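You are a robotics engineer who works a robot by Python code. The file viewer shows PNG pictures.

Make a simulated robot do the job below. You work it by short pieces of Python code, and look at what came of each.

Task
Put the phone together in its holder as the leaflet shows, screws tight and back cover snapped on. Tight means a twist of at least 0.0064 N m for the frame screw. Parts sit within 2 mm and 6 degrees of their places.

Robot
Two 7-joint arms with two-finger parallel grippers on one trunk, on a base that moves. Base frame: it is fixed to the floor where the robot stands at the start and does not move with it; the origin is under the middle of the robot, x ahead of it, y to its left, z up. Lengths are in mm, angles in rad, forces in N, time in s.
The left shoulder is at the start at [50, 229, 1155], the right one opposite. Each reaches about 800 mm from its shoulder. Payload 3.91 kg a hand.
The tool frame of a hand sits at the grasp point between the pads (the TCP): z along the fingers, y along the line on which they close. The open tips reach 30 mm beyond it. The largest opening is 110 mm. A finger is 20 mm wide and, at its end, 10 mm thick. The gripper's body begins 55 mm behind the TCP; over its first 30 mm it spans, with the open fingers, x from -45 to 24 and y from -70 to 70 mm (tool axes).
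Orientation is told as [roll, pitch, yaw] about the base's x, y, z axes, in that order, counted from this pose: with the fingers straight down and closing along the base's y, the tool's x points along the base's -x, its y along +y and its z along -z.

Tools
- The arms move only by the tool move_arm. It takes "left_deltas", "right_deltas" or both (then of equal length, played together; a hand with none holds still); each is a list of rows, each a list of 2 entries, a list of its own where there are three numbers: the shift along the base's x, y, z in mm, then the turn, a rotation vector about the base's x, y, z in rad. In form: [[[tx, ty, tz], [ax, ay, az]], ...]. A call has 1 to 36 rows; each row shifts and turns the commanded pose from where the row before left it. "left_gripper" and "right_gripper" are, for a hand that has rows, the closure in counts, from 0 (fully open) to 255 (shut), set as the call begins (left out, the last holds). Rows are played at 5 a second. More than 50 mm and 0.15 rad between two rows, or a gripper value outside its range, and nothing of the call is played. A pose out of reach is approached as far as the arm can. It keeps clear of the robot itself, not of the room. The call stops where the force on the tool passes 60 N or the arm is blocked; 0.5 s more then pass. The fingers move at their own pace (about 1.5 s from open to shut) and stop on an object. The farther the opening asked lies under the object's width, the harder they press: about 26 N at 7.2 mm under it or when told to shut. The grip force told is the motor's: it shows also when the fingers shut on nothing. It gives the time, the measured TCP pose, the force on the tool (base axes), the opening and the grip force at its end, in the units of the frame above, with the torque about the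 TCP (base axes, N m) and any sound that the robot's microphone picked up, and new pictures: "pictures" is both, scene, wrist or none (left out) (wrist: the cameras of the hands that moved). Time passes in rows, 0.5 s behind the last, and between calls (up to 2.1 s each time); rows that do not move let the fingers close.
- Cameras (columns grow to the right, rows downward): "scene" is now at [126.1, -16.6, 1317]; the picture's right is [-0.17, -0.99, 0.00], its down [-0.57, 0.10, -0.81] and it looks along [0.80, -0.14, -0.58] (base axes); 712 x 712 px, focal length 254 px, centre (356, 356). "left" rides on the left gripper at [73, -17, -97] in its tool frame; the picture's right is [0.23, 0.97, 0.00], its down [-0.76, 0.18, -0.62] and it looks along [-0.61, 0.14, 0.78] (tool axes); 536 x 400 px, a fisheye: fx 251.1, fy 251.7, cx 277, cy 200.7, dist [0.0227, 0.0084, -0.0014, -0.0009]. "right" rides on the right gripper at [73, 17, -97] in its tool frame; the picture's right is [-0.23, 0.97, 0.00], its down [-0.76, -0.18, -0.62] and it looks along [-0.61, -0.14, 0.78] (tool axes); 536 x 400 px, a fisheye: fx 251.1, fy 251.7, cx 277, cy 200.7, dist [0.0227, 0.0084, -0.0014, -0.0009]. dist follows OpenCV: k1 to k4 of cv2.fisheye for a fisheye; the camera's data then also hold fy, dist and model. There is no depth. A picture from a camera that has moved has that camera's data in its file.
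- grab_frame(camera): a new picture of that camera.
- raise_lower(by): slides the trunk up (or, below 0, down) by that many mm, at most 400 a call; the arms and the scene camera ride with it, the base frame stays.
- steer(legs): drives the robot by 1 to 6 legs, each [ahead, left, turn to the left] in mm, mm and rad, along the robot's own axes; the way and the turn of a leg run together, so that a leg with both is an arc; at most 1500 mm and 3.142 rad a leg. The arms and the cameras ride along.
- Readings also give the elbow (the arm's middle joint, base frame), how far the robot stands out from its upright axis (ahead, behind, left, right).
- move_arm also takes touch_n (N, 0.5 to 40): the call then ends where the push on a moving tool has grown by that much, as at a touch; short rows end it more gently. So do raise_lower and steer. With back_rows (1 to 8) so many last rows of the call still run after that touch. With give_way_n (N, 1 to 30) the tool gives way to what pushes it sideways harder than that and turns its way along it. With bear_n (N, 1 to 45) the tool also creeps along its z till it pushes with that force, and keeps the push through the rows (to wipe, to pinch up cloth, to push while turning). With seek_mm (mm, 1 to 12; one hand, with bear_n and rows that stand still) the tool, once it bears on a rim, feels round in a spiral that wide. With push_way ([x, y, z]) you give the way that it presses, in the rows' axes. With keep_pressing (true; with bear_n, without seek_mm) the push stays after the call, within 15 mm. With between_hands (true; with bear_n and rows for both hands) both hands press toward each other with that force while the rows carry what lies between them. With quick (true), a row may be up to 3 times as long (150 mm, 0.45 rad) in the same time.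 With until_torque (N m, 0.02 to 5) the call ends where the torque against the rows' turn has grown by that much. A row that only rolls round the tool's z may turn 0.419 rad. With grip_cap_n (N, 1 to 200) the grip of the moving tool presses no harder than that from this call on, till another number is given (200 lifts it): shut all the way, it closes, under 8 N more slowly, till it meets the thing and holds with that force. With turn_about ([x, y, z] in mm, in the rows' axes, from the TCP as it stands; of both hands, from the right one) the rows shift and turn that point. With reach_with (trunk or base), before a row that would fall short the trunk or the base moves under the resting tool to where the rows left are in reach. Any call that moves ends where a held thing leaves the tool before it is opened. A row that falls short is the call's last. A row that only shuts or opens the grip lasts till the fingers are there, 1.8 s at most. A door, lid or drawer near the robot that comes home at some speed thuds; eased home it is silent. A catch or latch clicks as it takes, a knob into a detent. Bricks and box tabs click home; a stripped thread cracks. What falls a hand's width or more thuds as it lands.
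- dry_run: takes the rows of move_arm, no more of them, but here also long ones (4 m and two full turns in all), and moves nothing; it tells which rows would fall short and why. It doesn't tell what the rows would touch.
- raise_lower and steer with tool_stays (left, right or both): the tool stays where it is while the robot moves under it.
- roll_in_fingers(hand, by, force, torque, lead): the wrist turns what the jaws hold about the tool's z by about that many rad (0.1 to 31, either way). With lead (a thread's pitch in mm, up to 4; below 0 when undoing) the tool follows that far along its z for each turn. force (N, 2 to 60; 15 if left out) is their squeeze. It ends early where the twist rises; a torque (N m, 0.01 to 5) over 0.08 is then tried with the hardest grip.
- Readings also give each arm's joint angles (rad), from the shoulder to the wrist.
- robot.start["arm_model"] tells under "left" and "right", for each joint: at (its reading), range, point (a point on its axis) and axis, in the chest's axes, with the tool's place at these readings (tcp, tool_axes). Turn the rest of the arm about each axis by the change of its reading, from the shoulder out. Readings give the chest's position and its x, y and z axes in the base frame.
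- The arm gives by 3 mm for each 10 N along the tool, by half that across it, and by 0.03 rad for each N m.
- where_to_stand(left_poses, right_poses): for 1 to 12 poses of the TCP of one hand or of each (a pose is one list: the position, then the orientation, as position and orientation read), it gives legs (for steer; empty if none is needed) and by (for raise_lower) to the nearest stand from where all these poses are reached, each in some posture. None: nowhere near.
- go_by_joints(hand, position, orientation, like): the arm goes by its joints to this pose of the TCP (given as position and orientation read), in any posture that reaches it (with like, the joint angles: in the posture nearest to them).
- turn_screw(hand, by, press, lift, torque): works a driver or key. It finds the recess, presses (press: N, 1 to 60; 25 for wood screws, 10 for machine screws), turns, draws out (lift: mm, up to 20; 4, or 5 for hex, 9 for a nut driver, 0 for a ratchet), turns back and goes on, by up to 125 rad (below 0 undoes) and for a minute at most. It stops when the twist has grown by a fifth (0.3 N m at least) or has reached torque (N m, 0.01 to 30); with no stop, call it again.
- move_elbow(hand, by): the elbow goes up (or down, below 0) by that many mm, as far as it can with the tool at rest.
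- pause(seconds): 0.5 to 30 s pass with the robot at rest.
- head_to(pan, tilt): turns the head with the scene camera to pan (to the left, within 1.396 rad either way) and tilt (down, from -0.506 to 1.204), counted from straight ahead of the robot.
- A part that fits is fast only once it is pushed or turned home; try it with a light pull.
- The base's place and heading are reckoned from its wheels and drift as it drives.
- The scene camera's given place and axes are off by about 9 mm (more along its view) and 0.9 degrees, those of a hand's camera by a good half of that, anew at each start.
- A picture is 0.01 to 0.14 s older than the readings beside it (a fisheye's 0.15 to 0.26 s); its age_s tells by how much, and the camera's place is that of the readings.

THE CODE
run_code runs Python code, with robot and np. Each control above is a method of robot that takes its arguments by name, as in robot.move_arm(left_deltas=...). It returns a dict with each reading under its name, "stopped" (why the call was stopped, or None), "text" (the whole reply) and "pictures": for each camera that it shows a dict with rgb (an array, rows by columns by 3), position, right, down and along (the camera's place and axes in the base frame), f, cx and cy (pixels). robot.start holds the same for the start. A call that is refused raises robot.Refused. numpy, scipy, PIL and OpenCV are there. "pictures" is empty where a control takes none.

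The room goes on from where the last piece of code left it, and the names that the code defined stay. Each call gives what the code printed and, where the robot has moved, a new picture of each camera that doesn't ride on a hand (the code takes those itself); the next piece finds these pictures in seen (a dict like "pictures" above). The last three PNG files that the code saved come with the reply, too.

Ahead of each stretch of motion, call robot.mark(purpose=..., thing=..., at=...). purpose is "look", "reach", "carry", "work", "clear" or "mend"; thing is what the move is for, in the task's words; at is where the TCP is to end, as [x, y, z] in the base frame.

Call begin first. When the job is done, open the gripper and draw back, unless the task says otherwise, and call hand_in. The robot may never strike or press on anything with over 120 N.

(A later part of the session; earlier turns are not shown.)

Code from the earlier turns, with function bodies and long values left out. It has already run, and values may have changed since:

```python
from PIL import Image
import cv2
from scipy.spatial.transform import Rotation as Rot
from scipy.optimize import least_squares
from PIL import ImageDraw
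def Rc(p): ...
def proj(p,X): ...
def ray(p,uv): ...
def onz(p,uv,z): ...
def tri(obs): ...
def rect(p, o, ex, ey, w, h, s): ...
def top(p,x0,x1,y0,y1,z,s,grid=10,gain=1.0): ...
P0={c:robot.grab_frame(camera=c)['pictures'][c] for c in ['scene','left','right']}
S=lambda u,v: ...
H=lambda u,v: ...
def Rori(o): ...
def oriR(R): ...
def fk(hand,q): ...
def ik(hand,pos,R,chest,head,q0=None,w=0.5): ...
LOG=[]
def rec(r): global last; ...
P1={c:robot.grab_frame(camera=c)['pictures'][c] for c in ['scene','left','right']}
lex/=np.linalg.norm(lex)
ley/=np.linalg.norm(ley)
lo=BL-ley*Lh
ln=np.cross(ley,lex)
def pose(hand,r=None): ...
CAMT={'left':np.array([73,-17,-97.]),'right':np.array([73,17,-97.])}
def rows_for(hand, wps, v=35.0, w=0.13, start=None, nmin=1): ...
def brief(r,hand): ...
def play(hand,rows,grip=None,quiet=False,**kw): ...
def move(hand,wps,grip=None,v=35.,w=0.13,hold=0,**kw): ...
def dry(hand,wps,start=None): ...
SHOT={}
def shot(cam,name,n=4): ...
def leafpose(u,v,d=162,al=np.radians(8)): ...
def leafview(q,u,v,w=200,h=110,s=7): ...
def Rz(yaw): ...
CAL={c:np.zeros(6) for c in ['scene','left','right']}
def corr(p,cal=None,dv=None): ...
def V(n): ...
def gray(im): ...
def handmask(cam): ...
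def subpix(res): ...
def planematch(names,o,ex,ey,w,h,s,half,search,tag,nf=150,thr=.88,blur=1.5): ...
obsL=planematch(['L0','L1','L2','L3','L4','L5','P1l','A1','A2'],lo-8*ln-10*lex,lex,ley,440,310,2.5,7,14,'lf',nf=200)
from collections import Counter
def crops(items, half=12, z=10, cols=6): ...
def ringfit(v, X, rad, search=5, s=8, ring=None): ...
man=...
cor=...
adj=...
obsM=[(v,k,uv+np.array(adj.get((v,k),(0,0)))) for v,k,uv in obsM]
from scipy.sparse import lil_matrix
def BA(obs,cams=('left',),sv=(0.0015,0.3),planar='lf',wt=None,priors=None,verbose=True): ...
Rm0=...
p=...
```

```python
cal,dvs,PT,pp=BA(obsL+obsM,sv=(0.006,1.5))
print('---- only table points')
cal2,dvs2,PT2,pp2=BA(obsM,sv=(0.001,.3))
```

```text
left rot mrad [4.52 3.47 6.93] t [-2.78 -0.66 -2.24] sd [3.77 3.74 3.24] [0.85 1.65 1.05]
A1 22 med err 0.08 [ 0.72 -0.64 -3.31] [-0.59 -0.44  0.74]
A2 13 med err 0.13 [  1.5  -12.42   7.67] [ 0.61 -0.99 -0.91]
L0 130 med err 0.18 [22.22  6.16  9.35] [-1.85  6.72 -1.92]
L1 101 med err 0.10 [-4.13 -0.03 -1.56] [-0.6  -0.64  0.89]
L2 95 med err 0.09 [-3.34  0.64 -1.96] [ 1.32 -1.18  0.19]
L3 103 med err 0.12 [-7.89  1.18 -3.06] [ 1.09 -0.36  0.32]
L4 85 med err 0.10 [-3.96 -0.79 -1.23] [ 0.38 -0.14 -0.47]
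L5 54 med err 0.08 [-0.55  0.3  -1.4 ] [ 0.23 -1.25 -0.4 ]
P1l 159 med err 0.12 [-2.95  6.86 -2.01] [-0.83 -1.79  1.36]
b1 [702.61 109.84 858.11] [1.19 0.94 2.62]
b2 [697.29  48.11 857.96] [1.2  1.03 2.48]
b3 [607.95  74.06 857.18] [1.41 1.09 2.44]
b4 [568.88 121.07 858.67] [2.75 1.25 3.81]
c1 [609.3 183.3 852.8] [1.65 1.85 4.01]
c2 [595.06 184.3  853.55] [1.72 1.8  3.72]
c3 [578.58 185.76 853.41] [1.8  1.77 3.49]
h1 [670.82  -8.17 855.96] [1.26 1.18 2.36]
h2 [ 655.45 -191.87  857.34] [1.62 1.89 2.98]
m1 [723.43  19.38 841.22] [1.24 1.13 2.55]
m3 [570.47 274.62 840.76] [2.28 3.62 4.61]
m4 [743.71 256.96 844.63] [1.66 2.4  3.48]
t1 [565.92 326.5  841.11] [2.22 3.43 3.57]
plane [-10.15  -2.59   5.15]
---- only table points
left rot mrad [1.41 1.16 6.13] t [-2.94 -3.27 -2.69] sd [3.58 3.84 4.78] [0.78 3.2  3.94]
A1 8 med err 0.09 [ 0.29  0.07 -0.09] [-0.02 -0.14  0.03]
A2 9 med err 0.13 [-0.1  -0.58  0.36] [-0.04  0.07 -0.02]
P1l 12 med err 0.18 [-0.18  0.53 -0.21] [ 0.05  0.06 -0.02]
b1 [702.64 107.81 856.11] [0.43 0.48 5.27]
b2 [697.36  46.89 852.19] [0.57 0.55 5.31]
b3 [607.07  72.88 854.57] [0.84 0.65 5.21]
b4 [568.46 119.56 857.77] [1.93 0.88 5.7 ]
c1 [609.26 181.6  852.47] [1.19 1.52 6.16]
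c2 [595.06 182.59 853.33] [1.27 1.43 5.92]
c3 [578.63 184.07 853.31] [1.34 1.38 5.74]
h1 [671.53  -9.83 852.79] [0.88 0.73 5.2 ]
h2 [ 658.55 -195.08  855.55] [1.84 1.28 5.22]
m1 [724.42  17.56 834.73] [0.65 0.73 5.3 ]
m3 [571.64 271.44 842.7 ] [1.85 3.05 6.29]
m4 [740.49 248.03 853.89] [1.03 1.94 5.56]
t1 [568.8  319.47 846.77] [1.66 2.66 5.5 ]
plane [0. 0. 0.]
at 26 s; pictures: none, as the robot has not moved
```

```python
CAL={c:np.zeros(12) for c in ['scene','left','right']}
def corr(p,cal=None,dv=None):
    cal=np.array(CAL[p['cam']] if cal is None else cal,float)
    if dv is not None: cal[:6]+=dv
    R=Rc(p); q=dict(p); R2=R@Rot.from_rotvec(cal[:3]).as_matrix()
    q['position']=p['position']+R@cal[3:6]; q['right'],q['down'],q['along']=R2.T
    q['f']=p['f']+cal[6]; q['cx']=p['cx']+cal[8]; q['cy']=p['cy']+cal[9]
    if 'fy' in p: q['fy']=p['fy']+cal[6]+cal[7]; q['dist']=p['dist']+np.array([cal[10],cal[11],0,0])
    return q
from scipy.optimize._numdiff import approx_derivative,group_columns
import scipy.sparse as sps, scipy.sparse.linalg as spl
def BA(obs,cams=('left',),sv=(0.0015,0.3),planar='lf',spl_=0.3,wt=None,si=(1e-3,)*6,svv=None,same=(),known=None,verbose=2):
    views=sorted({o[0] for o in obs}); cnt=Counter(o[1] for o in obs); ids=sorted(k for k in cnt if cnt[k]>=2)
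    obs=[o for o in obs if cnt[o[1]]>=2]; pi={k:i for i,k in enumerate(ids)}; views=sorted({o[0] for o in obs})
    VV={v:V(v) for v in views}
    X0=np.array([tri([(VV[o[0]],o[2]) for o in obs if o[1]==k])[0] for k in ids])
    byv={v:(np.array([pi[o[1]] for o in obs if o[0]==v]),np.array([o[2] for o in obs if o[0]==v]),np.array([(0.5 if o[1].startswith(planar) else 0.3)*(wt or {}).get(v,1) for o in obs if o[0]==v])) for v in views}
    pl=np.array([i for i,k in enumerate(ids) if k.startswith(planar)],int)
    pairs=[(pi[g[0]],pi[k]) for g in [[k for k in g if k in pi] for g in same] for k in g[1:]]
    kn=[(pi[k],ax,val,sg) for k,ax,val,sg in (known or []) if k in pi]
    nc=12*len(cams); nv=6*len(views); o3=nc+nv+3
    def unpack(x): return {c:x[12*i:12*i+12] for i,c in enumerate(cams)},x[nc:nc+nv].reshape(-1,6),x[nc+nv:o3],x[o3:].reshape(-1,3)
    sc=np.r_[[.01]*3,[5]*3,si]; s_v=np.array([np.repeat((svv or {}).get(v,sv),3) for v in views])
    def f(x):
        cal,dv,pp,X=unpack(x); out=[]
        for i,v in enumerate(views):
            p=SHOT[v]; idx,uv,w=byv[v]
            out.append(((proj(corr(p,cal.get(p['cam']),dv[i]),X[idx])-uv)/w[:,None]).ravel())
        D=X[pl]-lo
        out+=[x[:nc]/np.tile(sc,len(cams)),(dv/s_v).ravel(),(D@ln-pp[0]-pp[1]*(D@lex)/100-pp[2]*(D@ley)/100)/spl_,pp/100,np.array([(X[a,2]-X[b,2])/.15 for a,b in pairs]),np.array([(X[a,ax]-val)/sg for a,ax,val,sg in kn])]
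        return np.concatenate(out)
    x0=np.r_[np.concatenate([CAL[c] for c in cams]),np.zeros(nv+3),X0.ravel()]
    m=len(f(x0)); Sp=lil_matrix((m,len(x0)),dtype=int); r0=0
    for i,v in enumerate(views):
        for j in byv[v][0]:
            Sp[r0:r0+2,:nc]=1; Sp[r0:r0+2,nc+6*i:nc+6*i+6]=1; Sp[r0:r0+2,o3+3*j:o3+3+3*j]=1; r0+=2
    nobs=r0
    for j in range(nc+nv): Sp[r0,j]=1; r0+=1
    for j in pl: Sp[r0,nc+nv:o3]=1; Sp[r0,o3+3*j:o3+3+3*j]=1; r0+=1
    for j in range(3): Sp[r0,nc+nv+j]=1; r0+=1
    for a,b in pairs: Sp[r0,o3+3*a+2]=1; Sp[r0,o3+3*b+2]=1; r0+=1
    for a,ax,val,sg in kn: Sp[r0,o3+3*a+ax]=1; r0+=1
    Sp=Sp.tocsr(); grp=group_columns(Sp); x=x0
    for it in range(10):
        r=f(x); J=approx_derivative(f,x,sparsity=(Sp,grp),abs_step=1e-5,method='2-point')
        w=np.ones(m); w[:nobs]=1/np.sqrt(1+(r[:nobs]/2)**2) if it>1 else 1
        Jw=sps.diags(w)@J; Hh=(Jw.T@Jw).tocsc(); x=x-spl.spsolve(Hh+1e-6*sps.eye(len(x)),Jw.T@(w*r))
    cal,dv,pp,X=unpack(x); r=f(x)
    cov=np.linalg.inv(Hh.toarray()+1e-6*np.eye(len(x))); sd=np.sqrt(np.diag(cov))
    if verbose:
        print('cost',((w*r)**2).sum(),'prior',(r[nobs:nobs+nc+nv]**2).sum())
        for i,c in enumerate(cams): print(c,'rot mrad',cal[c][:3]*1000,'t',cal[c][3:6],'intr',cal[c][6:10],cal[c][10:]*1000,'\n   sd',sd[12*i:12*i+3]*1000,sd[12*i+3:12*i+10],sd[12*i+10:12*i+12]*1000)
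        r0=0
        for i,v in enumerate(views):
            n=len(byv[v][0]); e=r[r0:r0+2*n].reshape(-1,2)*byv[v][2][:,None]; r0+=2*n
            print(v,n,'med/max err %.2f %.2f'%(np.median(np.linalg.norm(e,axis=1)),np.linalg.norm(e,axis=1).max()),dv[i,:3]*1000,dv[i,3:])
        if verbose>1:
            for k in ids:
                if not k.startswith(planar): print(k,X[pi[k]],sd[o3+3*pi[k]:][:3])
        print('plane',pp)
    return cal,dict(zip(views,dv)),{k:X[pi[k]] for k in ids},pp
same=[['b1','b2','b3','b4'],['c1','c2','c3'],['h1','h2','h3','h4'],['m1','m2','m3','m4']]
_=BA(obsL+obsM,si=(5,1,5,5,.02,.02),same=same)
_=BA(obsL+obsM,si=(1e-3,1e-3,1e-3,1e-3,1e-6,1e-6),same=same,spl_=3,verbose=1)
```

```text
cost 528.8163575355766 prior 218.28255733345472
left rot mrad [ 0.11 -3.49 10.04] t [-4.32 -3.16 -3.22] intr [ 2.69 -0.53 -2.41 -0.61] [-10.71   2.34] 
   sd [2.07 3.36 1.07] [0.39 0.58 0.46 0.55 0.32 1.01 0.51] [3.18 2.6 ]
A1 22 med/max err 0.18 0.38 [ 0.54  0.76 -1.2 ] [-0.05  0.04  0.03]
A2 13 med/max err 0.30 3.64 [ 1.35 -3.11  3.8 ] [ 0.11 -0.15 -0.23]
L0 130 med/max err 0.34 1.91 [1.97 1.96 7.96] [-0.8   1.8  -1.79]
L1 101 med/max err 0.15 0.46 [-0.49 -3.19 -2.02] [-0.06 -0.5   0.88]
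L2 95 med/max err 0.13 0.82 [-0.06  0.86 -1.83] [ 0.7  -0.68  0.51]
L3 103 med/max err 0.20 0.47 [-4.96  1.19 -2.7 ] [ 0.57 -0.03  0.69]
L4 85 med/max err 0.14 0.36 [-2.66 -1.45 -1.06] [-0.21  0.52 -0.23]
L5 54 med/max err 0.14 0.30 [ 1.42 -0.91  0.46] [-0.03 -0.55 -0.27]
P1l 159 med/max err 0.20 9.64 [ 2.89  3.8  -3.19] [-0.24 -0.47  0.41]
b1 [702.33 108.95 856.65] [0.34 0.35 0.92]
b2 [697.21  48.22 856.64] [0.38 0.35 0.92]
b3 [607.73  73.82 856.65] [0.52 0.38 0.92]
b4 [567.46 120.54 856.65] [0.64 0.42 0.93]
c1 [609.5  182.85 853.31] [0.6  0.75 1.61]
c2 [595.02 184.21 853.31] [0.69 0.77 1.61]
c3 [578.54 185.74 853.31] [0.79 0.79 1.61]
h1 [670.74  -8.44 854.77] [0.44 0.48 1.  ]
h2 [ 654.22 -192.48  854.77] [0.64 0.81 1.  ]
m1 [723.57  19.41 840.14] [0.41 0.48 1.16]
m3 [570.31 275.42 840.15] [0.71 1.   1.16]
m4 [744.32 258.88 840.15] [0.58 0.88 1.16]
t1 [566.8  325.62 842.78] [1.07 1.86 1.74]
plane [-10.63  -2.74   4.97]
cost 524.9469151046801 prior 212.3435574094426
left rot mrad [ 1.56  3.84 10.62] t [-3.76 -1.38 -2.18] intr [-0.  0. -0. -0.] [-0. -0.] 
   sd [1.4  1.08 1.07] [0.29 0.5  0.29 0.   0.   0.   0.  ] [0. 0.]
A1 22 med/max err 0.14 0.46 [ 0.35 -0.29 -0.93] [-0.05 -0.01 -0.16]
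A2 13 med/max err 0.21 3.73 [ 1.39 -3.48  3.24] [ 0.06 -0.15 -0.32]
L0 130 med/max err 0.36 2.12 [1.22 2.4  7.52] [-1.07  1.86 -1.65]
L1 101 med/max err 0.16 0.57 [-0.43 -2.66 -1.8 ] [-0.44 -0.45  0.73]
L2 95 med/max err 0.15 0.67 [ 0.14  0.64 -1.16] [ 0.58 -0.75  0.47]
L3 103 med/max err 0.22 0.66 [-4.14  1.53 -2.87] [0.38 0.11 0.65]
L4 85 med/max err 0.13 0.34 [-2.93 -2.2  -1.54] [ 0.27  0.53 -0.38]
L5 54 med/max err 0.08 0.29 [ 2.22  0.56 -0.7 ] [ 0.14 -0.51 -0.21]
P1l 159 med/max err 0.21 7.12 [ 2.21  3.6  -1.51] [ 0.11 -0.63  0.86]
plane [-10.53  -2.49   5.08]
at 26 s; pictures: none, as the robot has not moved
```

```python
def flow(a,b,box):
    A=gray(a)[box[1]:box[3],box[0]:box[2]];B=gray(b)[box[1]-4:box[3]+4,box[0]-4:box[2]+4]
    x,y,m=subpix(cv2.matchTemplate(B,A,cv2.TM_CCOEFF_NORMED)); return np.round([x-4,y-4],2)
for i in range(2):
    r=rec(robot.pause(seconds=1.0)); brief(r,'left')
    q=shot('left','A2b' if i==0 else 'A2c',6)
    print(q['position'],q['along']*1000,q['right']*1000,SHOT['A2']['right']*1000,r['left_joint angles'],r['chest position'])
    print([flow(SHOT['A2']['rgb'],q['rgb'],b) for b in [(235,20,275,70),(330,50,370,90),(390,100,430,140),(215,185,290,225),(40,65,75,135)]])
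```

```text
t=27.1 left pos [640.0, 83.6, 926.9] ori [0.007, 0.003, 3.044] F [1.1, -0.7, -0.4] w 110.3 g 0.2 stopped: None
[ 714.3   95.4 1023.5] [-616.4  -87.  -782.7] [ 131.1 -991.3    7. ] [ 133.6 -991.     6.9] [1.489, 1.037, -1.628, 2.187, -1.679, 1.484, 1.154] [257.3, -99.0, 1157.3]
[array([ 0.62, -0.94], dtype=float32), array([0.44, 1.1 ], dtype=float32), array([-0.68,  1.99], dtype=float32), array([-2.13, -0.11], dtype=float32), array([-2, -4])]
t=28.1 left pos [640.0, 83.6, 926.9] ori [0.007, 0.003, 3.044] F [0.3, -0.2, 0.1] w 110.3 g 0.0 stopped: None
[ 714.3   95.4 1023.5] [-616.3  -87.  -782.7] [ 131.1 -991.4    7. ] [ 133.6 -991.     6.9] [1.489, 1.037, -1.628, 2.187, -1.679, 1.484, 1.154] [257.3, -99.0, 1157.3]
[array([ 0.66, -0.93], dtype=float32), array([0.43, 1.1 ], dtype=float32), array([-0.68,  2.  ], dtype=float32), array([-2.12, -0.11], dtype=float32), array([-2, -4])]
at 28 s; pictures: scene
```

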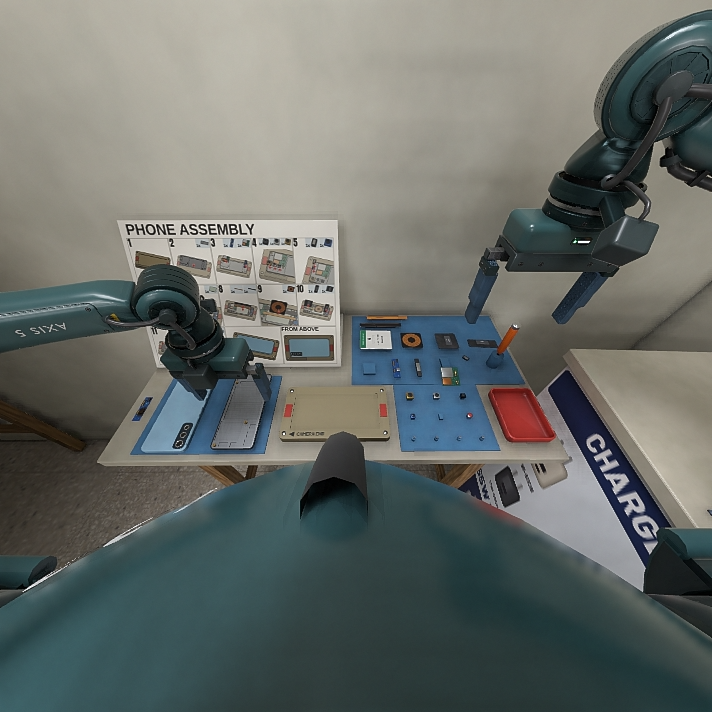

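```python
for c in ['left','right']:
    P1[c]['read']=LOG[1]; P1[c]['tcp'],P1[c]['R']=pose(c,LOG[1])
    P0[c]['read']=robot.start; P0[c]['tcp'],P0[c]['R']=pose(c,robot.start); P0[c]['cam']=c; SHOT['P0'+c[0]]=P0[c]
for n in ['P0l','P1l','A2b','A2c','P0r','P1r']:
    p=SHOT[n]; print(n,p['R'].T@(p['position']-p['tcp']),(p['R'].T@Rc(p)).T.ravel()*1000)
def tool2w(p,x): return p['tcp']+np.asarray(x,float)@p['R'].T
its=[]
for n in ['A2c','P1r']:
    p=SHOT[n]
    for sy in (-1,1):
        its.append((n,f'{sy}',proj(p,tool2w(p,[0,sy*55.1,30]))))
I=crops(its,half=35,z=10,cols=2); d=ImageDraw.Draw(I)
for k,(n,lab,c) in enumerate(its):
    p=SHOT[n]; sy=int(lab)
    pts=[[10,sy*55.1,0],[10,sy*55.1,30],[-10,sy*55.1,30],[-10,sy*55.1,0]]; pts2=[[10,sy*55.1,30],[10,sy*65.1,30],[10,sy*65.1,0]]
    for pp_ in (pts,pts2):
        uv=(proj(p,tool2w(p,pp_))-c+35)*10+[(k%2)*704,(k//2)*704]; d.line([tuple(x) for x in uv],fill=(255,255,0))
I.save('a.png')
```

```text
P0l [ 71.99 -14.07 -97.9 ] [ 228.32  973.59   -1.05 -761.38  177.88 -623.43 -606.77  143.14  781.88]
P1l [ 72.71 -16.81 -98.63] [ 228.91  973.45    1.52 -760.5   179.81 -623.95 -607.65  141.67  781.46]
A2b [ 73.09 -18.31 -96.51] [ 227.08  973.88    0.52 -761.35  177.86 -623.47 -607.28  141.19  781.85]
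A2c [ 73.09 -18.31 -96.51] [ 227.08  973.88    0.51 -761.37  177.86 -623.44 -607.25  141.18  781.87]
P0r [ 73.3   17.71 -96.84] [-227.55  973.76   -3.56 -761.44 -180.21 -622.68 -606.98 -138.98  782.47]
P1r [ 74.38  17.68 -97.84] [-227.23  973.84   -0.34 -761.84 -177.98 -622.83 -606.6  -141.27  782.35]
at 28 s; pictures: a.png
```

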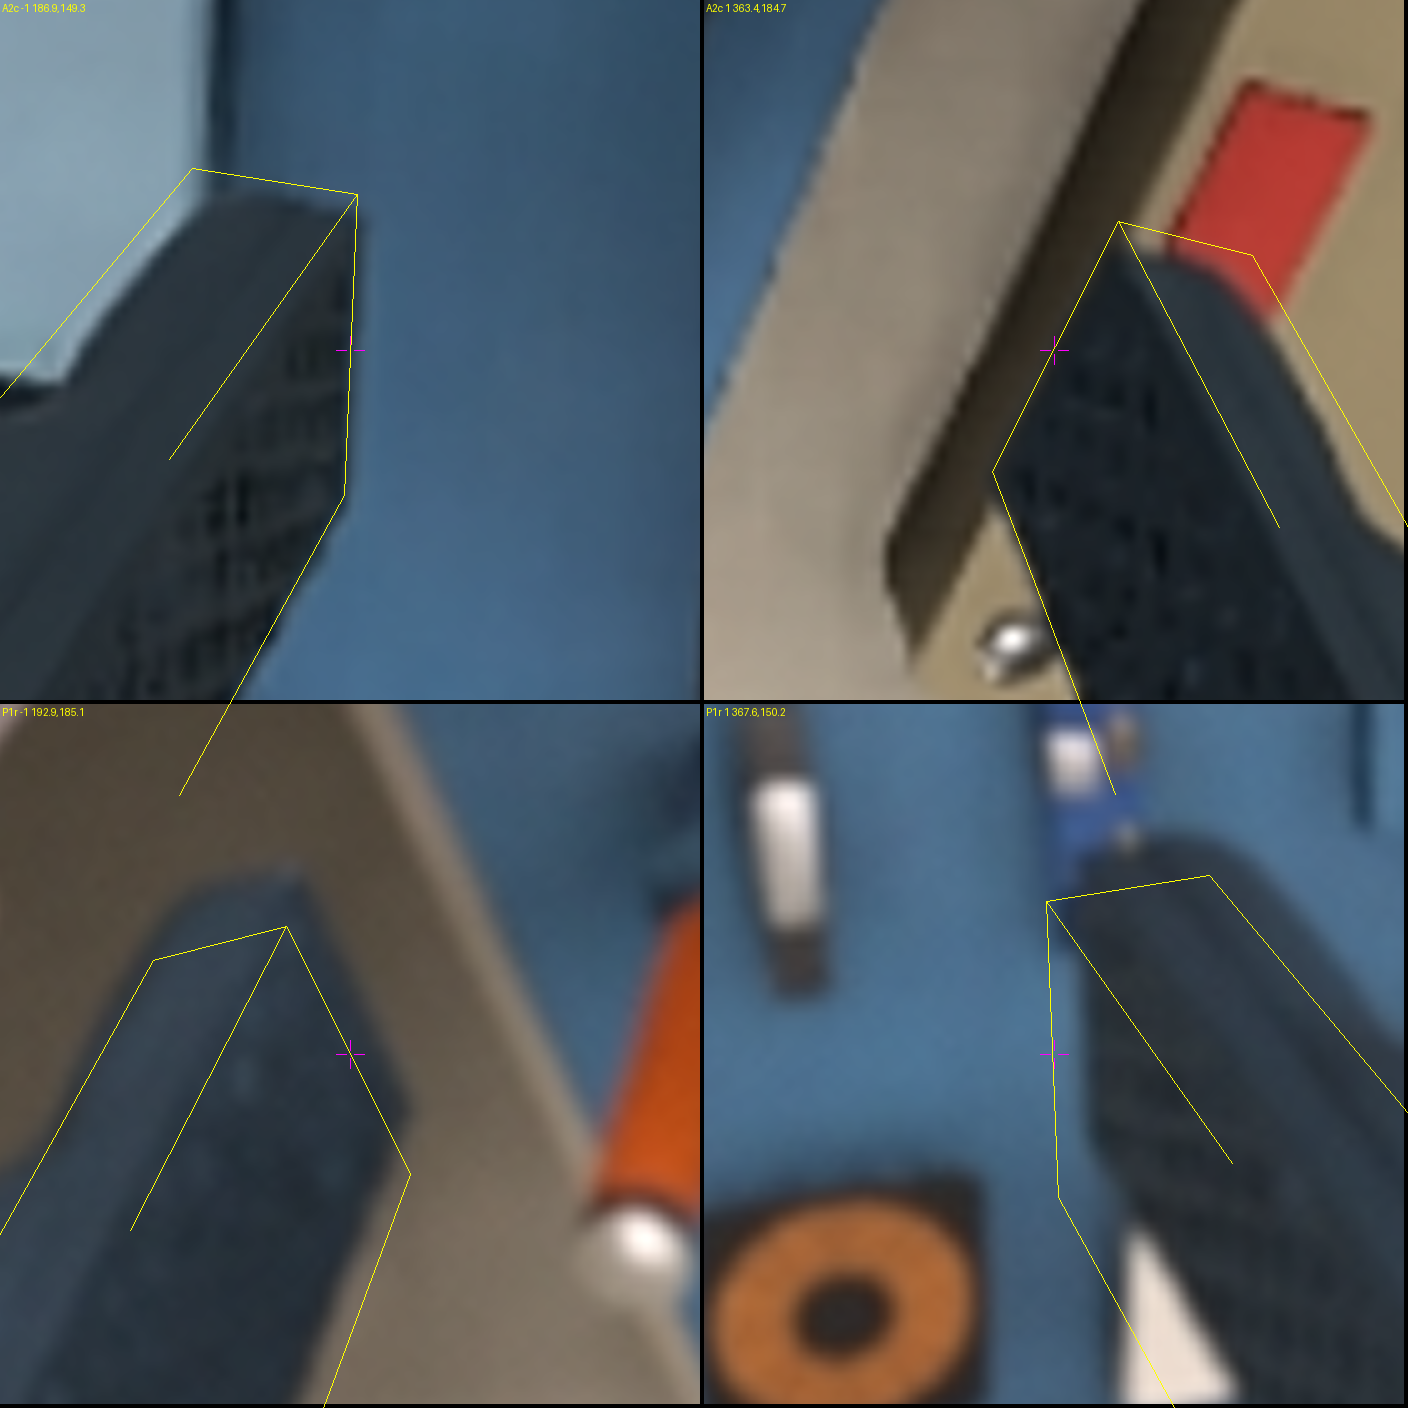

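```python
from scipy.ndimage import map_coordinates, gaussian_filter1d
def ortho(M):
    u,s_,vt=np.linalg.svd(M); return u@vt
MNT={'left':ortho(np.array([[.2277,.9737,0],[-.7612,.178,-.6236],[-.6072,.142,.7817]]).T),'right':ortho(np.array([[-.2277,.9737,0],[-.7612,-.178,-.6236],[-.6072,-.142,.7817]]).T)}
def renom(p):
    if p['cam']=='scene': return p
    p.setdefault('given',(p['position'].copy(),Rc(p)))
    p['position']=p['tcp']+p['R']@CAMT[p['cam']]; p['right'],p['down'],p['along']=(p['R']@MNT[p['cam']]).T
    return p
for n in SHOT: renom(SHOT[n])
def shot(cam,name,n=6,rest=0.0):
    if rest: rec(robot.pause(seconds=rest))
    ps=[robot.grab_frame(camera=cam)['pictures'][cam] for i in range(n)]
    p=dict(ps[-1]); p['rgb']=np.mean([q['rgb'] for q in ps],0).round().astype(np.uint8); p['cam']=cam
    p['read']={k:v for k,v in last.items() if k not in('pictures','text')}
    if cam!='scene': p['tcp'],p['R']=pose(cam)
    SHOT[name]=renom(p); return V(name)
def edge_pts(p,A,B,n=12,search=3.,pol=0,img=None,minG=2.):
    # strongest edge across the projected segment A-B; pol>0: brighter to the left of A->B as seen in the picture
    im=(p['rgb'] if img is None else img).astype(np.float32)
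    if im.ndim==2: im=im[...,None]
    t=np.linspace(0,1,n); X=np.array(A,float)+t[:,None]*(np.array(B,float)-A); uv=proj(p,X)
    tg=proj(p,X+1e-3*(np.array(B,float)-A))-uv; tg/=np.linalg.norm(tg,axis=1,keepdims=True); nr=np.c_[tg[:,1],-tg[:,0]]
    ss=np.arange(-search-1,search+1.01,.1); out=[]
    for i in range(n):
        if not(3<uv[i,0]<im.shape[1]-4 and 3<uv[i,1]<im.shape[0]-4): continue
        pr=0
        for o in(-1,0,1):
            q=uv[i]+o*tg[i]+ss[:,None]*nr[i]; pr=pr+np.stack([map_coordinates(im[...,c],[q[:,1],q[:,0]],order=1,mode='nearest') for c in range(im.shape[2])],1)/3
        g=gaussian_filter1d(pr,6,axis=0,order=1)*10
        gg=np.linalg.norm(g,axis=1) if pol==0 else pol*g.mean(1)
        k=10+np.argmax(gg[10:-10])
        if gg[k]>minG and 10<k<len(ss)-11: out.append((t[i],uv[i]+ss[k]*nr[i],nr[i]))
    return out
def finger_segs(w):
    S_=[]
    for sy in(-1,1):
        y=sy*w/2
        S_+=[([7,y,30],[-7,y,30]),([-10,y,26],[-10,y,0]),([10,y+sy*1.5,30],[10,y+sy*5,30])]
    return S_
FEDGE={'left':[],'right':[]}
def toolcam(cam,cal=None):
    p={k:SHOT['P1'+cam[0]][k] for k in('f','fy','cx','cy','dist','model','cam')}
    p['position']=CAMT[cam]; p['right'],p['down'],p['along']=MNT[cam].T
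    return corr(p,cal)
def add_fingers(cam,img,w,search=3.5,segs=None):
    p=toolcam(cam); p['rgb']=img; out=[]
    for k,(A,B) in enumerate(finger_segs(w)):
        if segs is not None and k not in segs: continue
        for t,uv,nr in edge_pts(p,A,B,n=3 if k%3==2 else 8,search=search): out.append((np.array(A)+t*(np.array(B)-A),uv,nr))
    return out
def fres(cam,cal,E=None):
    E=FEDGE[cam] if E is None else E
    if not E: return np.zeros(0)
    return ((proj(toolcam(cam,cal),np.array([e[0] for e in E]))-np.array([e[1] for e in E]))*np.array([e[2] for e in E])).sum(1)
imgL=np.sort(np.array([SHOT[f'L{i}']['rgb'] for i in range(6)]),0)[-3:].mean(0).astype(np.uint8)
CAL['left'][:6]=[0,0,.007,-1.5,-1.5,-1]
FEDGE['left']=add_fingers('left',imgL,110.)
sc=np.array([.01]*3+[5]*3)
rr=least_squares(lambda x:np.r_[fres('left',np.r_[x,np.zeros(6)])/.3,x/sc],np.zeros(6),x_scale=sc); print(rr.x[:3]*1000,rr.x[3:],rr.fun[:-6]*.3)
CAL['left'][:6]=rr.x
def drawon(img,polys,box,z=6,pts=()):
    x0,y0,x1,y1=box; M=np.array([[1/z,0,x0],[0,1/z,y0]])
    I=Image.fromarray(cv2.warpAffine(img,M,(int((x1-x0)*z),int((y1-y0)*z)),flags=cv2.INTER_CUBIC|cv2.WARP_INVERSE_MAP)); d=ImageDraw.Draw(I)
    for k,uv in enumerate(polys): d.line([tuple(a) for a in (np.array(uv)-[x0,y0])*z],fill=[(255,255,0),(0,255,255),(255,0,255)][0])
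    for uv in pts:
        a=(np.array(uv)-[x0,y0])*z; d.ellipse([a[0]-1.5,a[1]-1.5,a[0]+1.5,a[1]+1.5],fill=(255,0,0))
    return I
tc=toolcam('left')
drawon(imgL,[proj(tc,[[10,sy*65,30],[10,sy*55,30],[-10,sy*55,30],[-10,sy*55,0]]) for sy in(-1,1)],(150,120,410,250),5.5,[e[1] for e in FEDGE['left']]).save('a.png')
```

```text
[18.9   9.72  2.96] [-2.91  1.22  0.26] [-0.26 -0.3  -0.25 -0.1  -0.04  0.01 -0.03 -0.07  0.27  0.3   0.34  0.17  0.4  -0.08  0.35 -0.33 -0.39 -0.22 -0.04  0.03  0.13  0.23  0.13  0.04  0.04  0.24
  0.45 -0.4  -0.42 -0.34 -0.26 -0.28 -0.09 -0.2   0.1   0.53  0.61  0.19]
at 28 s; pictures: a.png
```

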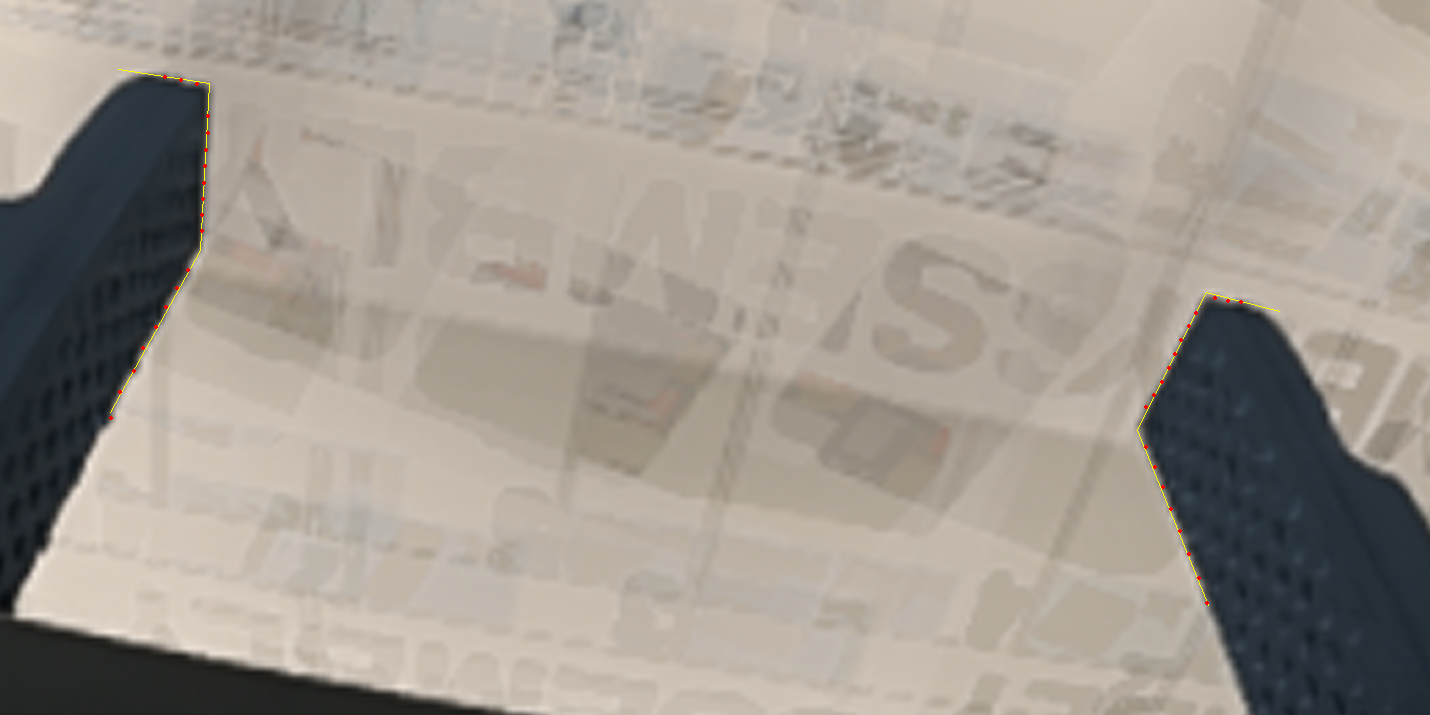

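```python
def BA(obs,cams=('left',),sv=(0.0008,0.35),planar='lf',spl_=0.5,wt=None,si=(1e-3,1e-3,1e-3,1e-3,1e-6,1e-6),svv=None,same=(),known=None,verbose=2,sf=1.0):
    cnt=Counter(o[1] for o in obs); ids=sorted(k for k in cnt if cnt[k]>=2)
    obs=[o for o in obs if cnt[o[1]]>=2]; pi={k:i for i,k in enumerate(ids)}; views=sorted({o[0] for o in obs})
    VV={v:V(v) for v in views}
    X0=np.array([tri([(VV[o[0]],o[2]) for o in obs if o[1]==k])[0] for k in ids])
    byv={v:(np.array([pi[o[1]] for o in obs if o[0]==v]),np.array([o[2] for o in obs if o[0]==v]),np.array([(0.5 if o[1].startswith(planar) else 0.3)*(wt or {}).get(v,1) for o in obs if o[0]==v])) for v in views}
    pl=np.array([i for i,k in enumerate(ids) if k.startswith(planar)],int)
    pairs=[(pi[g[0]],pi[k]) for g in [[k for k in g if k in pi] for g in same] for k in g[1:]]
    kn=[(pi[k],ax,val,sg) for k,ax,val,sg in (known or []) if k in pi]
    nc=12*len(cams); nv=6*len(views); o3=nc+nv+3
    def unpack(x): return {c:x[12*i:12*i+12] for i,c in enumerate(cams)},x[nc:nc+nv].reshape(-1,6),x[nc+nv:o3],x[o3:].reshape(-1,3)
    sc=np.concatenate([np.r_[[.01 if c=='scene' else .006]*3,[6 if c=='scene' else 3.5]*3,si] for c in cams]); s_v=np.array([np.repeat((svv or {}).get(v,sv),3) for v in views])
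    def f(x):
        cal,dv,pp,X=unpack(x); out=[]
        for i,v in enumerate(views):
            p=SHOT[v]; idx,uv,w=byv[v]
            out.append(((proj(corr(p,cal.get(p['cam']),dv[i]),X[idx])-uv)/w[:,None]).ravel())
        D=X[pl]-lo
        out+=[x[:nc]/sc,(dv/s_v).ravel(),(D@ln-pp[0]-pp[1]*(D@lex)/100-pp[2]*(D@ley)/100)/spl_,pp/100,np.array([(X[a,2]-X[b,2])/.15 for a,b in pairs]),np.array([(X[a,ax]-val)/sg for a,ax,val,sg in kn])]
        out+=[fres(c,cal[c])/sf for c in cams if c!='scene']
        return np.concatenate(out)
    x0=np.r_[np.concatenate([CAL[c] for c in cams]),np.zeros(nv+3),X0.ravel()]
    m=len(f(x0)); Sp=lil_matrix((m,len(x0)),dtype=int); r0=0
    for i,v in enumerate(views):
        for j in byv[v][0]:
            Sp[r0:r0+2,:nc]=1; Sp[r0:r0+2,nc+6*i:nc+6*i+6]=1; Sp[r0:r0+2,o3+3*j:o3+3+3*j]=1; r0+=2
    nobs=r0
    for j in range(nc+nv): Sp[r0,j]=1; r0+=1
    for j in pl: Sp[r0,nc+nv:o3]=1; Sp[r0,o3+3*j:o3+3+3*j]=1; r0+=1
    for j in range(3): Sp[r0,nc+nv+j]=1; r0+=1
    for a,b in pairs: Sp[r0,o3+3*a+2]=1; Sp[r0,o3+3*b+2]=1; r0+=1
    for a,ax,val,sg in kn: Sp[r0,o3+3*a+ax]=1; r0+=1
    if r0<m: Sp[r0:,:nc]=1
    Sp=Sp.tocsr(); grp=group_columns(Sp); x=x0
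    for it in range(10):
        r=f(x); J=approx_derivative(f,x,sparsity=(Sp,grp),abs_step=1e-5,method='2-point')
        w=np.ones(m); w[:nobs]=1/np.sqrt(1+(r[:nobs]/2)**2) if it>1 else 1
        Jw=sps.diags(w)@J; Hh=(Jw.T@Jw).tocsc(); x=x-spl.spsolve(Hh+1e-6*sps.eye(len(x)),Jw.T@(w*r))
    cal,dv,pp,X=unpack(x); r=f(x)
    cov=np.linalg.inv(Hh.toarray()+1e-6*np.eye(len(x))); sd=np.sqrt(np.diag(cov))
    if verbose:
        print('cost %.0f prior %.0f'%(((w*r)**2).sum(),(r[nobs:nobs+nc+nv]**2).sum()))
        for i,c in enumerate(cams): print(c,'rot mrad',cal[c][:3]*1000,'t',cal[c][3:6],'sd',sd[12*i:12*i+3]*1000,sd[12*i+3:12*i+6],'finger rms',np.sqrt(np.mean(fres(c,cal[c])**2)) if FEDGE.get(c) else None)
        r0=0
        for i,v in enumerate(views):
            n=len(byv[v][0]); e=r[r0:r0+2*n].reshape(-1,2)*byv[v][2][:,None]; r0+=2*n; en=np.linalg.norm(e,axis=1)
            print(v,n,'med/max err %.2f %.2f'%(np.median(en),en.max()),ids[byv[v][0][en.argmax()]],dv[i,:3]*1000,dv[i,3:])
        if verbose>1:
            for k in ids:
                if not k.startswith(planar): print(k,X[pi[k]],sd[o3+3*pi[k]:][:3])
    return {c:cal[c].copy() for c in cal},dict(zip(views,dv)),{k:X[pi[k]] for k in ids},pp
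def track(v0,v1,uv,hp=6,sp=8):
    A=gray(SHOT[v0]['rgb']);B=gray(SHOT[v1]['rgb'])
    T=cv2.getRectSubPix(A,(2*hp+1,2*hp+1),tuple(map(float,uv))); W_=cv2.getRectSubPix(B,(2*(hp+sp)+1,)*2,tuple(map(float,uv)))
    x,y,m=subpix(cv2.matchTemplate(W_,T,cv2.TM_CCOEFF_NORMED)); return np.array(uv)+[x-sp,y-sp]
obsM+=[('A2c',k,track('A2',"A2c",uv,hp=5)) for v,k,uv in obsM if v=='A2' and k not in('h2',)]
obsM=[o for o in obsM if o[0]!='A2' and not(o[0]=='A2c' and o[1]=='m4')]
LAG={v:(0.008,3.) for v in ['L0','L1','L2','L3','L4','L5','A1','A2']}
cal,dvs,PT,pp=BA(obsL+obsM,same=same,svv=LAG)
```

```text
cost 120 prior 57
left rot mrad [10.38  3.88 -0.29] t [-1.98  0.11 -0.28] sd [1.87 2.06 1.62] [0.35 0.36 0.32] finger rms 0.37157739371830467
A1 22 med/max err 0.07 0.24 lf177 [-0.63  4.41  7.99] [-1.46 -1.24 -0.96]
A2 4 med/max err 0.26 0.34 lf201 [-2.42  2.42 -1.74] [2.02 0.81 2.16]
A2c 7 med/max err 0.09 0.12 t1 [ 0.22 -0.22  0.03] [-0.11 -0.19 -0.26]
L0 130 med/max err 0.09 0.31 lf193 [39.88  9.44 10.29] [-2.31  9.59 -3.63]
L1 101 med/max err 0.07 0.21 lf28 [-2.7   0.17 -3.4 ] [-0.61 -0.53 -2.23]
L2 95 med/max err 0.06 0.25 lf158 [-2.2   1.46 -3.94] [ 1.29 -3.   -3.16]
L3 103 med/max err 0.08 0.37 lf163 [-2.13  2.57 -3.06] [ 0.4  -0.08 -2.65]
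L4 85 med/max err 0.07 0.30 lf56 [-1.14 -1.01 -5.1 ] [ 0.58 -1.55 -3.09]
L5 54 med/max err 0.07 0.25 lf186 [-0.15 -1.78 -4.88] [-0.74 -2.28 -3.63]
P1l 158 med/max err 0.11 9.37 lf199 [-0.12 -0.02 -0.15] [-0.08 -0.09  0.04]
b1 [700.9  107.77 856.82] [0.39 0.39 0.99]
b2 [695.53  46.05 856.83] [0.4 0.4 1. ]
b3 [606.83  72.12 856.81] [0.62 0.4  1.  ]
b4 [567.01 119.22 856.82] [0.8  0.47 1.  ]
c1 [608.16 180.82 852.54] [0.72 0.8  1.69]
c2 [593.74 182.13 852.54] [0.8  0.82 1.69]
c3 [577.34 183.58 852.54] [0.9  0.84 1.69]
h1 [669.09  -9.88 855.48] [0.47 0.55 1.06]
m1 [721.79  17.43 840.4 ] [0.41 0.52 1.24]
m3 [569.59 271.43 840.39] [0.9  1.04 1.24]
m4 [742.49 255.8  840.4 ] [0.75 0.96 1.25]
t1 [565.24 322.85 840.84] [1.31 1.88 1.77]
at 28 s; pictures: none, as the robot has not moved
```

```python
CAL['left']=cal['left']; DV=dict(dvs)
def V(n): return corr(SHOT[n],dv=DV.get(n))
def side(ims):
    W_=sum(i.width+4 for i in ims); I=Image.new('RGB',(W_,max(i.height for i in ims))); x=0
    for i in ims: I.paste(i,(x,0)); x+=i.width+4
    return I
def stack(ims):
    I=Image.new('RGB',(max(i.width for i in ims),sum(i.height+4 for i in ims))); y=0
    for i in ims: I.paste(i,(0,y)); y+=i.height+4
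    return I
side([top(V(n),552,592,92,132,856.8,17,grid=5) for n in['A1','A2c']]).save('a.png')
top(V('A2c'),550,735,30,135,854.5,7,grid=10).save('b.png')
top(V('A2c'),560,690,-210,20,854.5,6,grid=10).save('c.png')
```

```text
at 28 s; pictures: a.png, b.png, c.png
```

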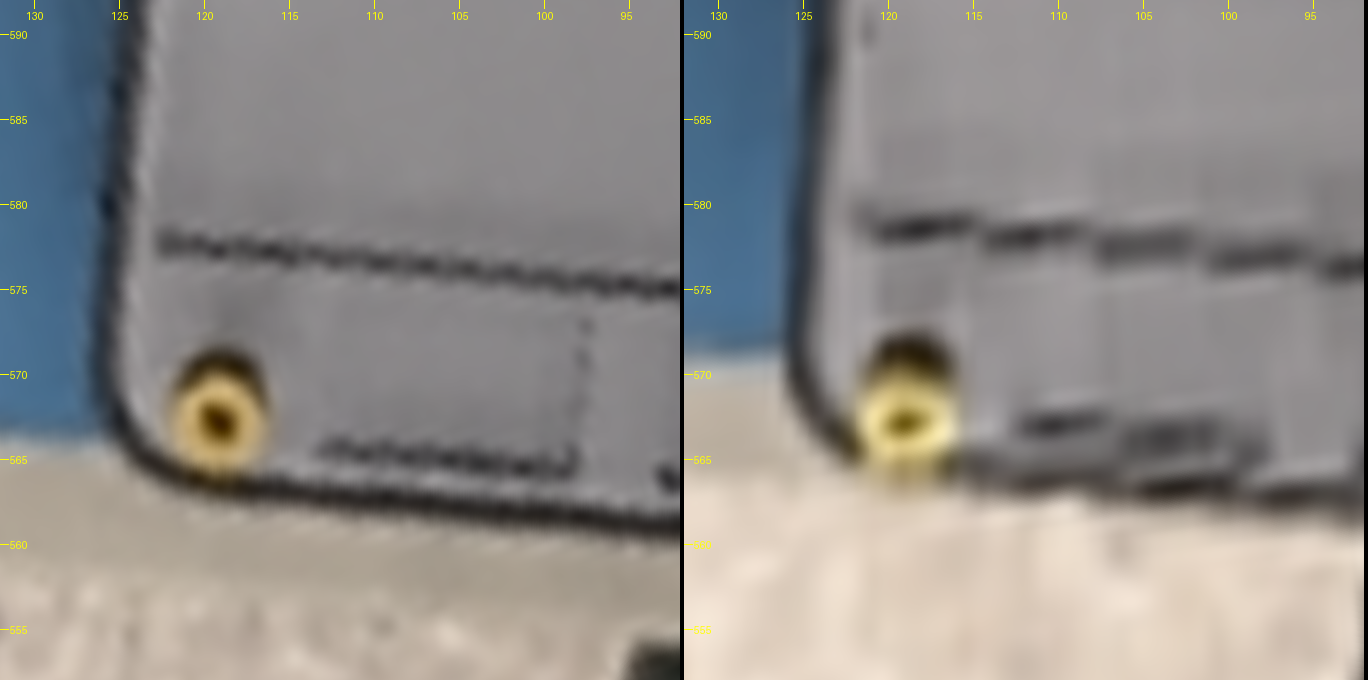

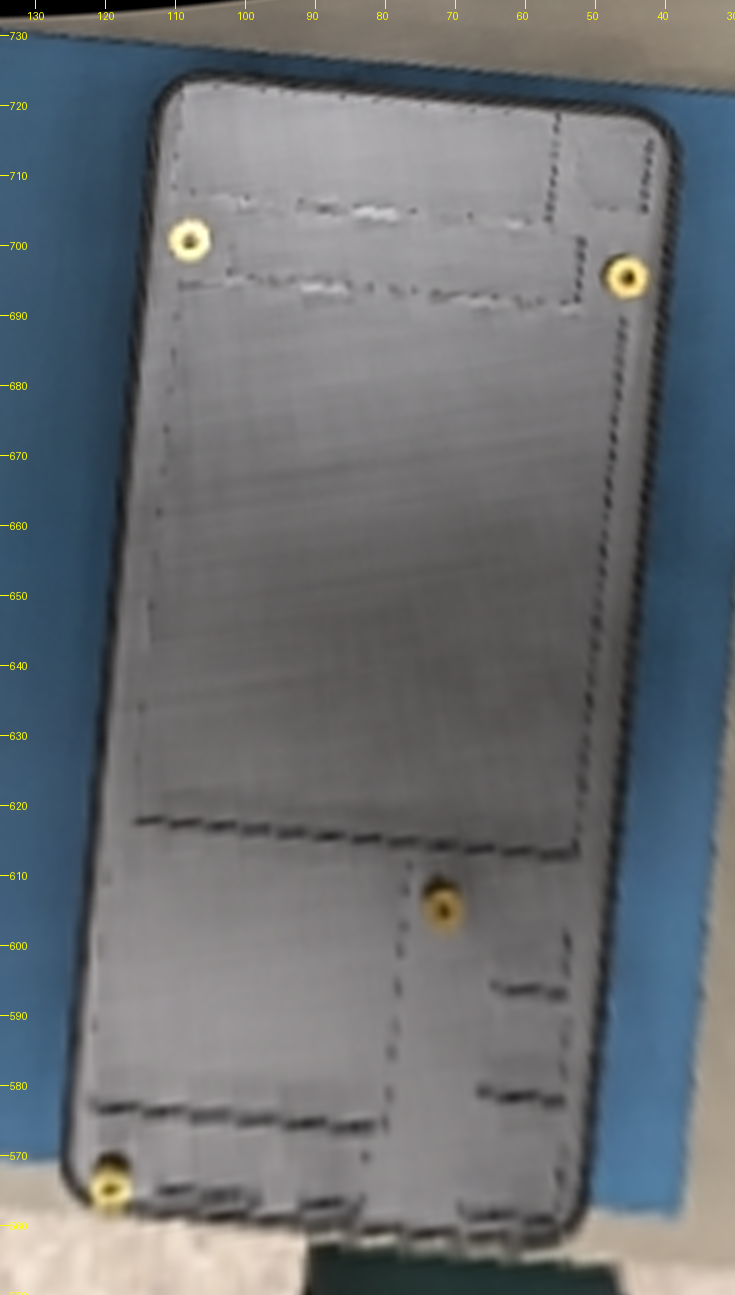

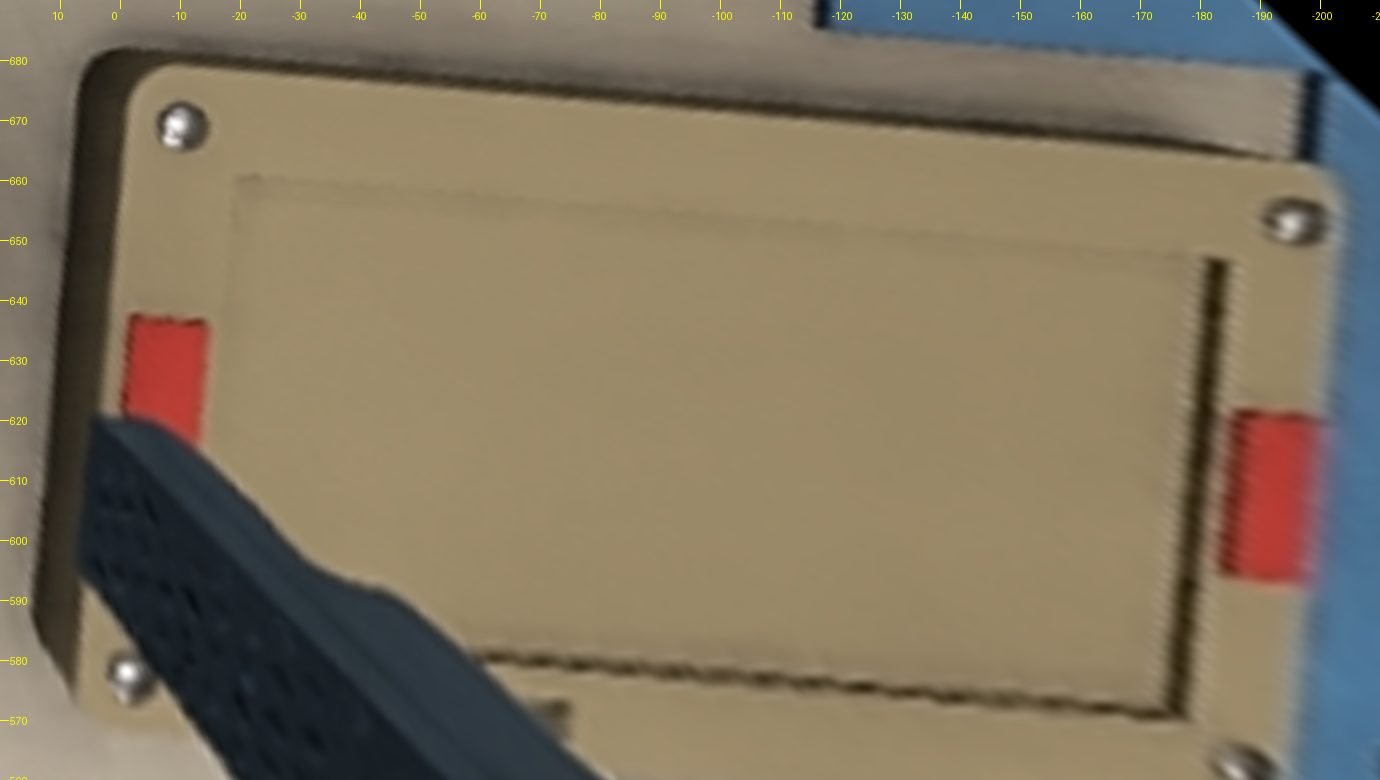

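```python
def R2(a): return np.array([[np.cos(a),-np.sin(a),0],[np.sin(a),np.cos(a),0],[0,0,1]])
def rect_segs(L,W,m=0.12,mm=None):
    a,b=L/2,W/2; ma=L*m if mm is None else mm; mb=W*m if mm is None else mm
    return {'+x':([a,-b+mb,0],[a,b-mb,0]),'+y':([a-ma,b,0],[-a+ma,b,0]),'-x':([-a,b-mb,0],[-a,-b+mb,0]),'-y':([-a+ma,-b,0],[a-ma,-b,0])}
def fit_rect(views,c,yaw,L,W,sides=None,free='xyaLW',search=3.,n=16,m=.12,mm=None,pol=0,dz=None,show=None,img=None,zoom=None,minG=2.,quiet=False):
    # rectangle L (local x) by W (local y), level, centre c. dz: per side height offset
    names='xyzaLW'; x=np.array([c[0],c[1],c[2],yaw,L,W],float); fi=[names.index(k) for k in free]
    vs={v:(V(v) if isinstance(v,str) else v) for v in views} if not isinstance(views,dict) else views
    def seg(x,k,v):
        A,B=rect_segs(x[4],x[5],m,mm)[k]; o=x[:3]+[0,0,(dz or {}).get((v,k),(dz or {}).get(k,0))]
        return o+R2(x[3])@np.array(A),o+R2(x[3])@np.array(B)
    for it in range(3):
        E=[]
        for v in vs:
            sd_=(sides.get(v) if isinstance(sides,dict) else sides) or ['+x','+y','-x','-y']
            for k in sd_:
                A,B=seg(x,k,v); pk=pol.get(k,0) if isinstance(pol,dict) else pol
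                e=edge_pts(vs[v],A,B,n=n,search=search if it==0 else min(search,1.5),pol=pk,img=None if img is None else img(vs[v]['rgb']),minG=minG)
                if e: E.append((v,k,np.array([a[0] for a in e]),np.array([a[1] for a in e]),np.array([a[2] for a in e])))
        x00=x.copy()
        def f(y):
            xx=x.copy(); xx[fi]=y; out=[]
            for v,k,t,uv,nr in E:
                A,B=seg(xx,k,v); out.append(((proj(vs[v],A+t[:,None]*(B-A))-uv)*nr).sum(1))
            return np.concatenate(out+[(y-x00[fi])*.01])
        rr=least_squares(f,x[fi],loss='soft_l1',f_scale=.3); x[fi]=rr.x
    if not quiet: print('rect c',x[:3],'yaw %.4f L %.2f W %.2f'%tuple(x[3:]),'med res %.2f'%np.median(np.abs(rr.fun)),[(v,k,len(t)) for v,k,t,_,_ in E])
    ims=[]
    if show:
        for v in vs:
            cs=np.array([[1,1,0],[-1,1,0],[-1,-1,0],[1,-1,0],[1,1,0]])*[x[4]/2,x[5]/2,0]
            P_=np.concatenate([np.linspace(cs[i],cs[i+1],10) for i in range(4)])@R2(x[3]).T+x[:3]; uv=proj(vs[v],P_)
            b0=uv.min(0)-10;b1=uv.max(0)+10; z=zoom or min(14,1400/len(vs)/(b1-b0)[0],900/(b1-b0)[1])
            ims.append(drawon(vs[v]['rgb'],[uv[i:i+2] for i in (0,8,10,18,20,28,30,38)],(*b0,*b1),z,[q for e in E if e[0]==v for q in e[3]]))
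        side(ims).save(show)
    return x
# pol>0: brighter outside (sides run counter-clockwise seen from above)
xf=fit_rect(['A2c'],[641.5,82,855],-.087,163.5,75.5,pol=-1,search=2,show='a.png')
```

```text
rect c [641.16  82.28 855.  ] yaw -0.0873 L 164.05 W 76.39 med res 0.11 [('A2c', '+x', 16), ('A2c', '+y', 16), ('A2c', '-x', 16), ('A2c', '-y', 16)]
at 28 s; pictures: a.png
```

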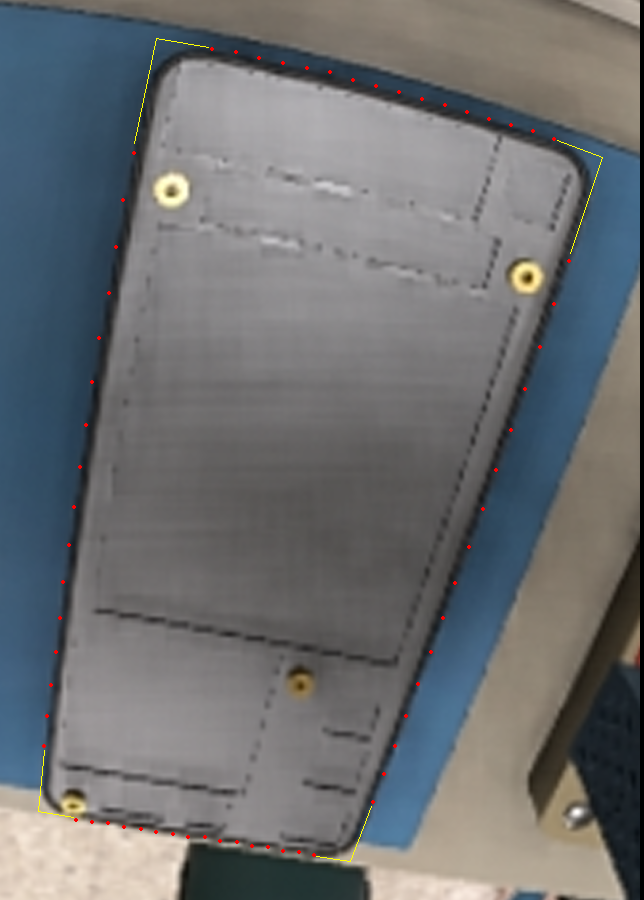

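```python
def cnt(w): return int(round(np.clip(255*(1-w/110.),0,255)))
robot.mark(purpose='reach',thing='frame',at=[641.2,82.3,881.3])
Rg=Rz(np.pi-0.0873)
move('left',[([641.2,82.3,892],Rg,12),([641.2,82.3,881.3],Rg,5)],grip=cnt(88),hold=4)
q=shot('left','A3',6)
xf2=fit_rect(['A3'],xf[:3],xf[3],xf[4],xf[5],pol=-1,search=3,sides=['+x','+y','-y'],free='xyaW',show='a.png')
Image.fromarray(q['rgb']).resize((1072,800),Image.LANCZOS).save('b.png')
```

```text
t=30.2 left pos [643.1, 82.2, 881.2] ori [-0.004, 0.001, 3.053] F [-0.4, 0.2, -0.1] w 88.2 g 0.1 stopped: None
    ["left joints allow a turn about the tool's z of: [4.189, -1.745]"]
rect c [641.95  82.48 855.  ] yaw -0.0869 L 164.05 W 75.51 med res 0.10 [('A3', '+x', 16), ('A3', '+y', 16), ('A3', '-y', 15)]
at 30 s; pictures: scene, a.png, b.png
```

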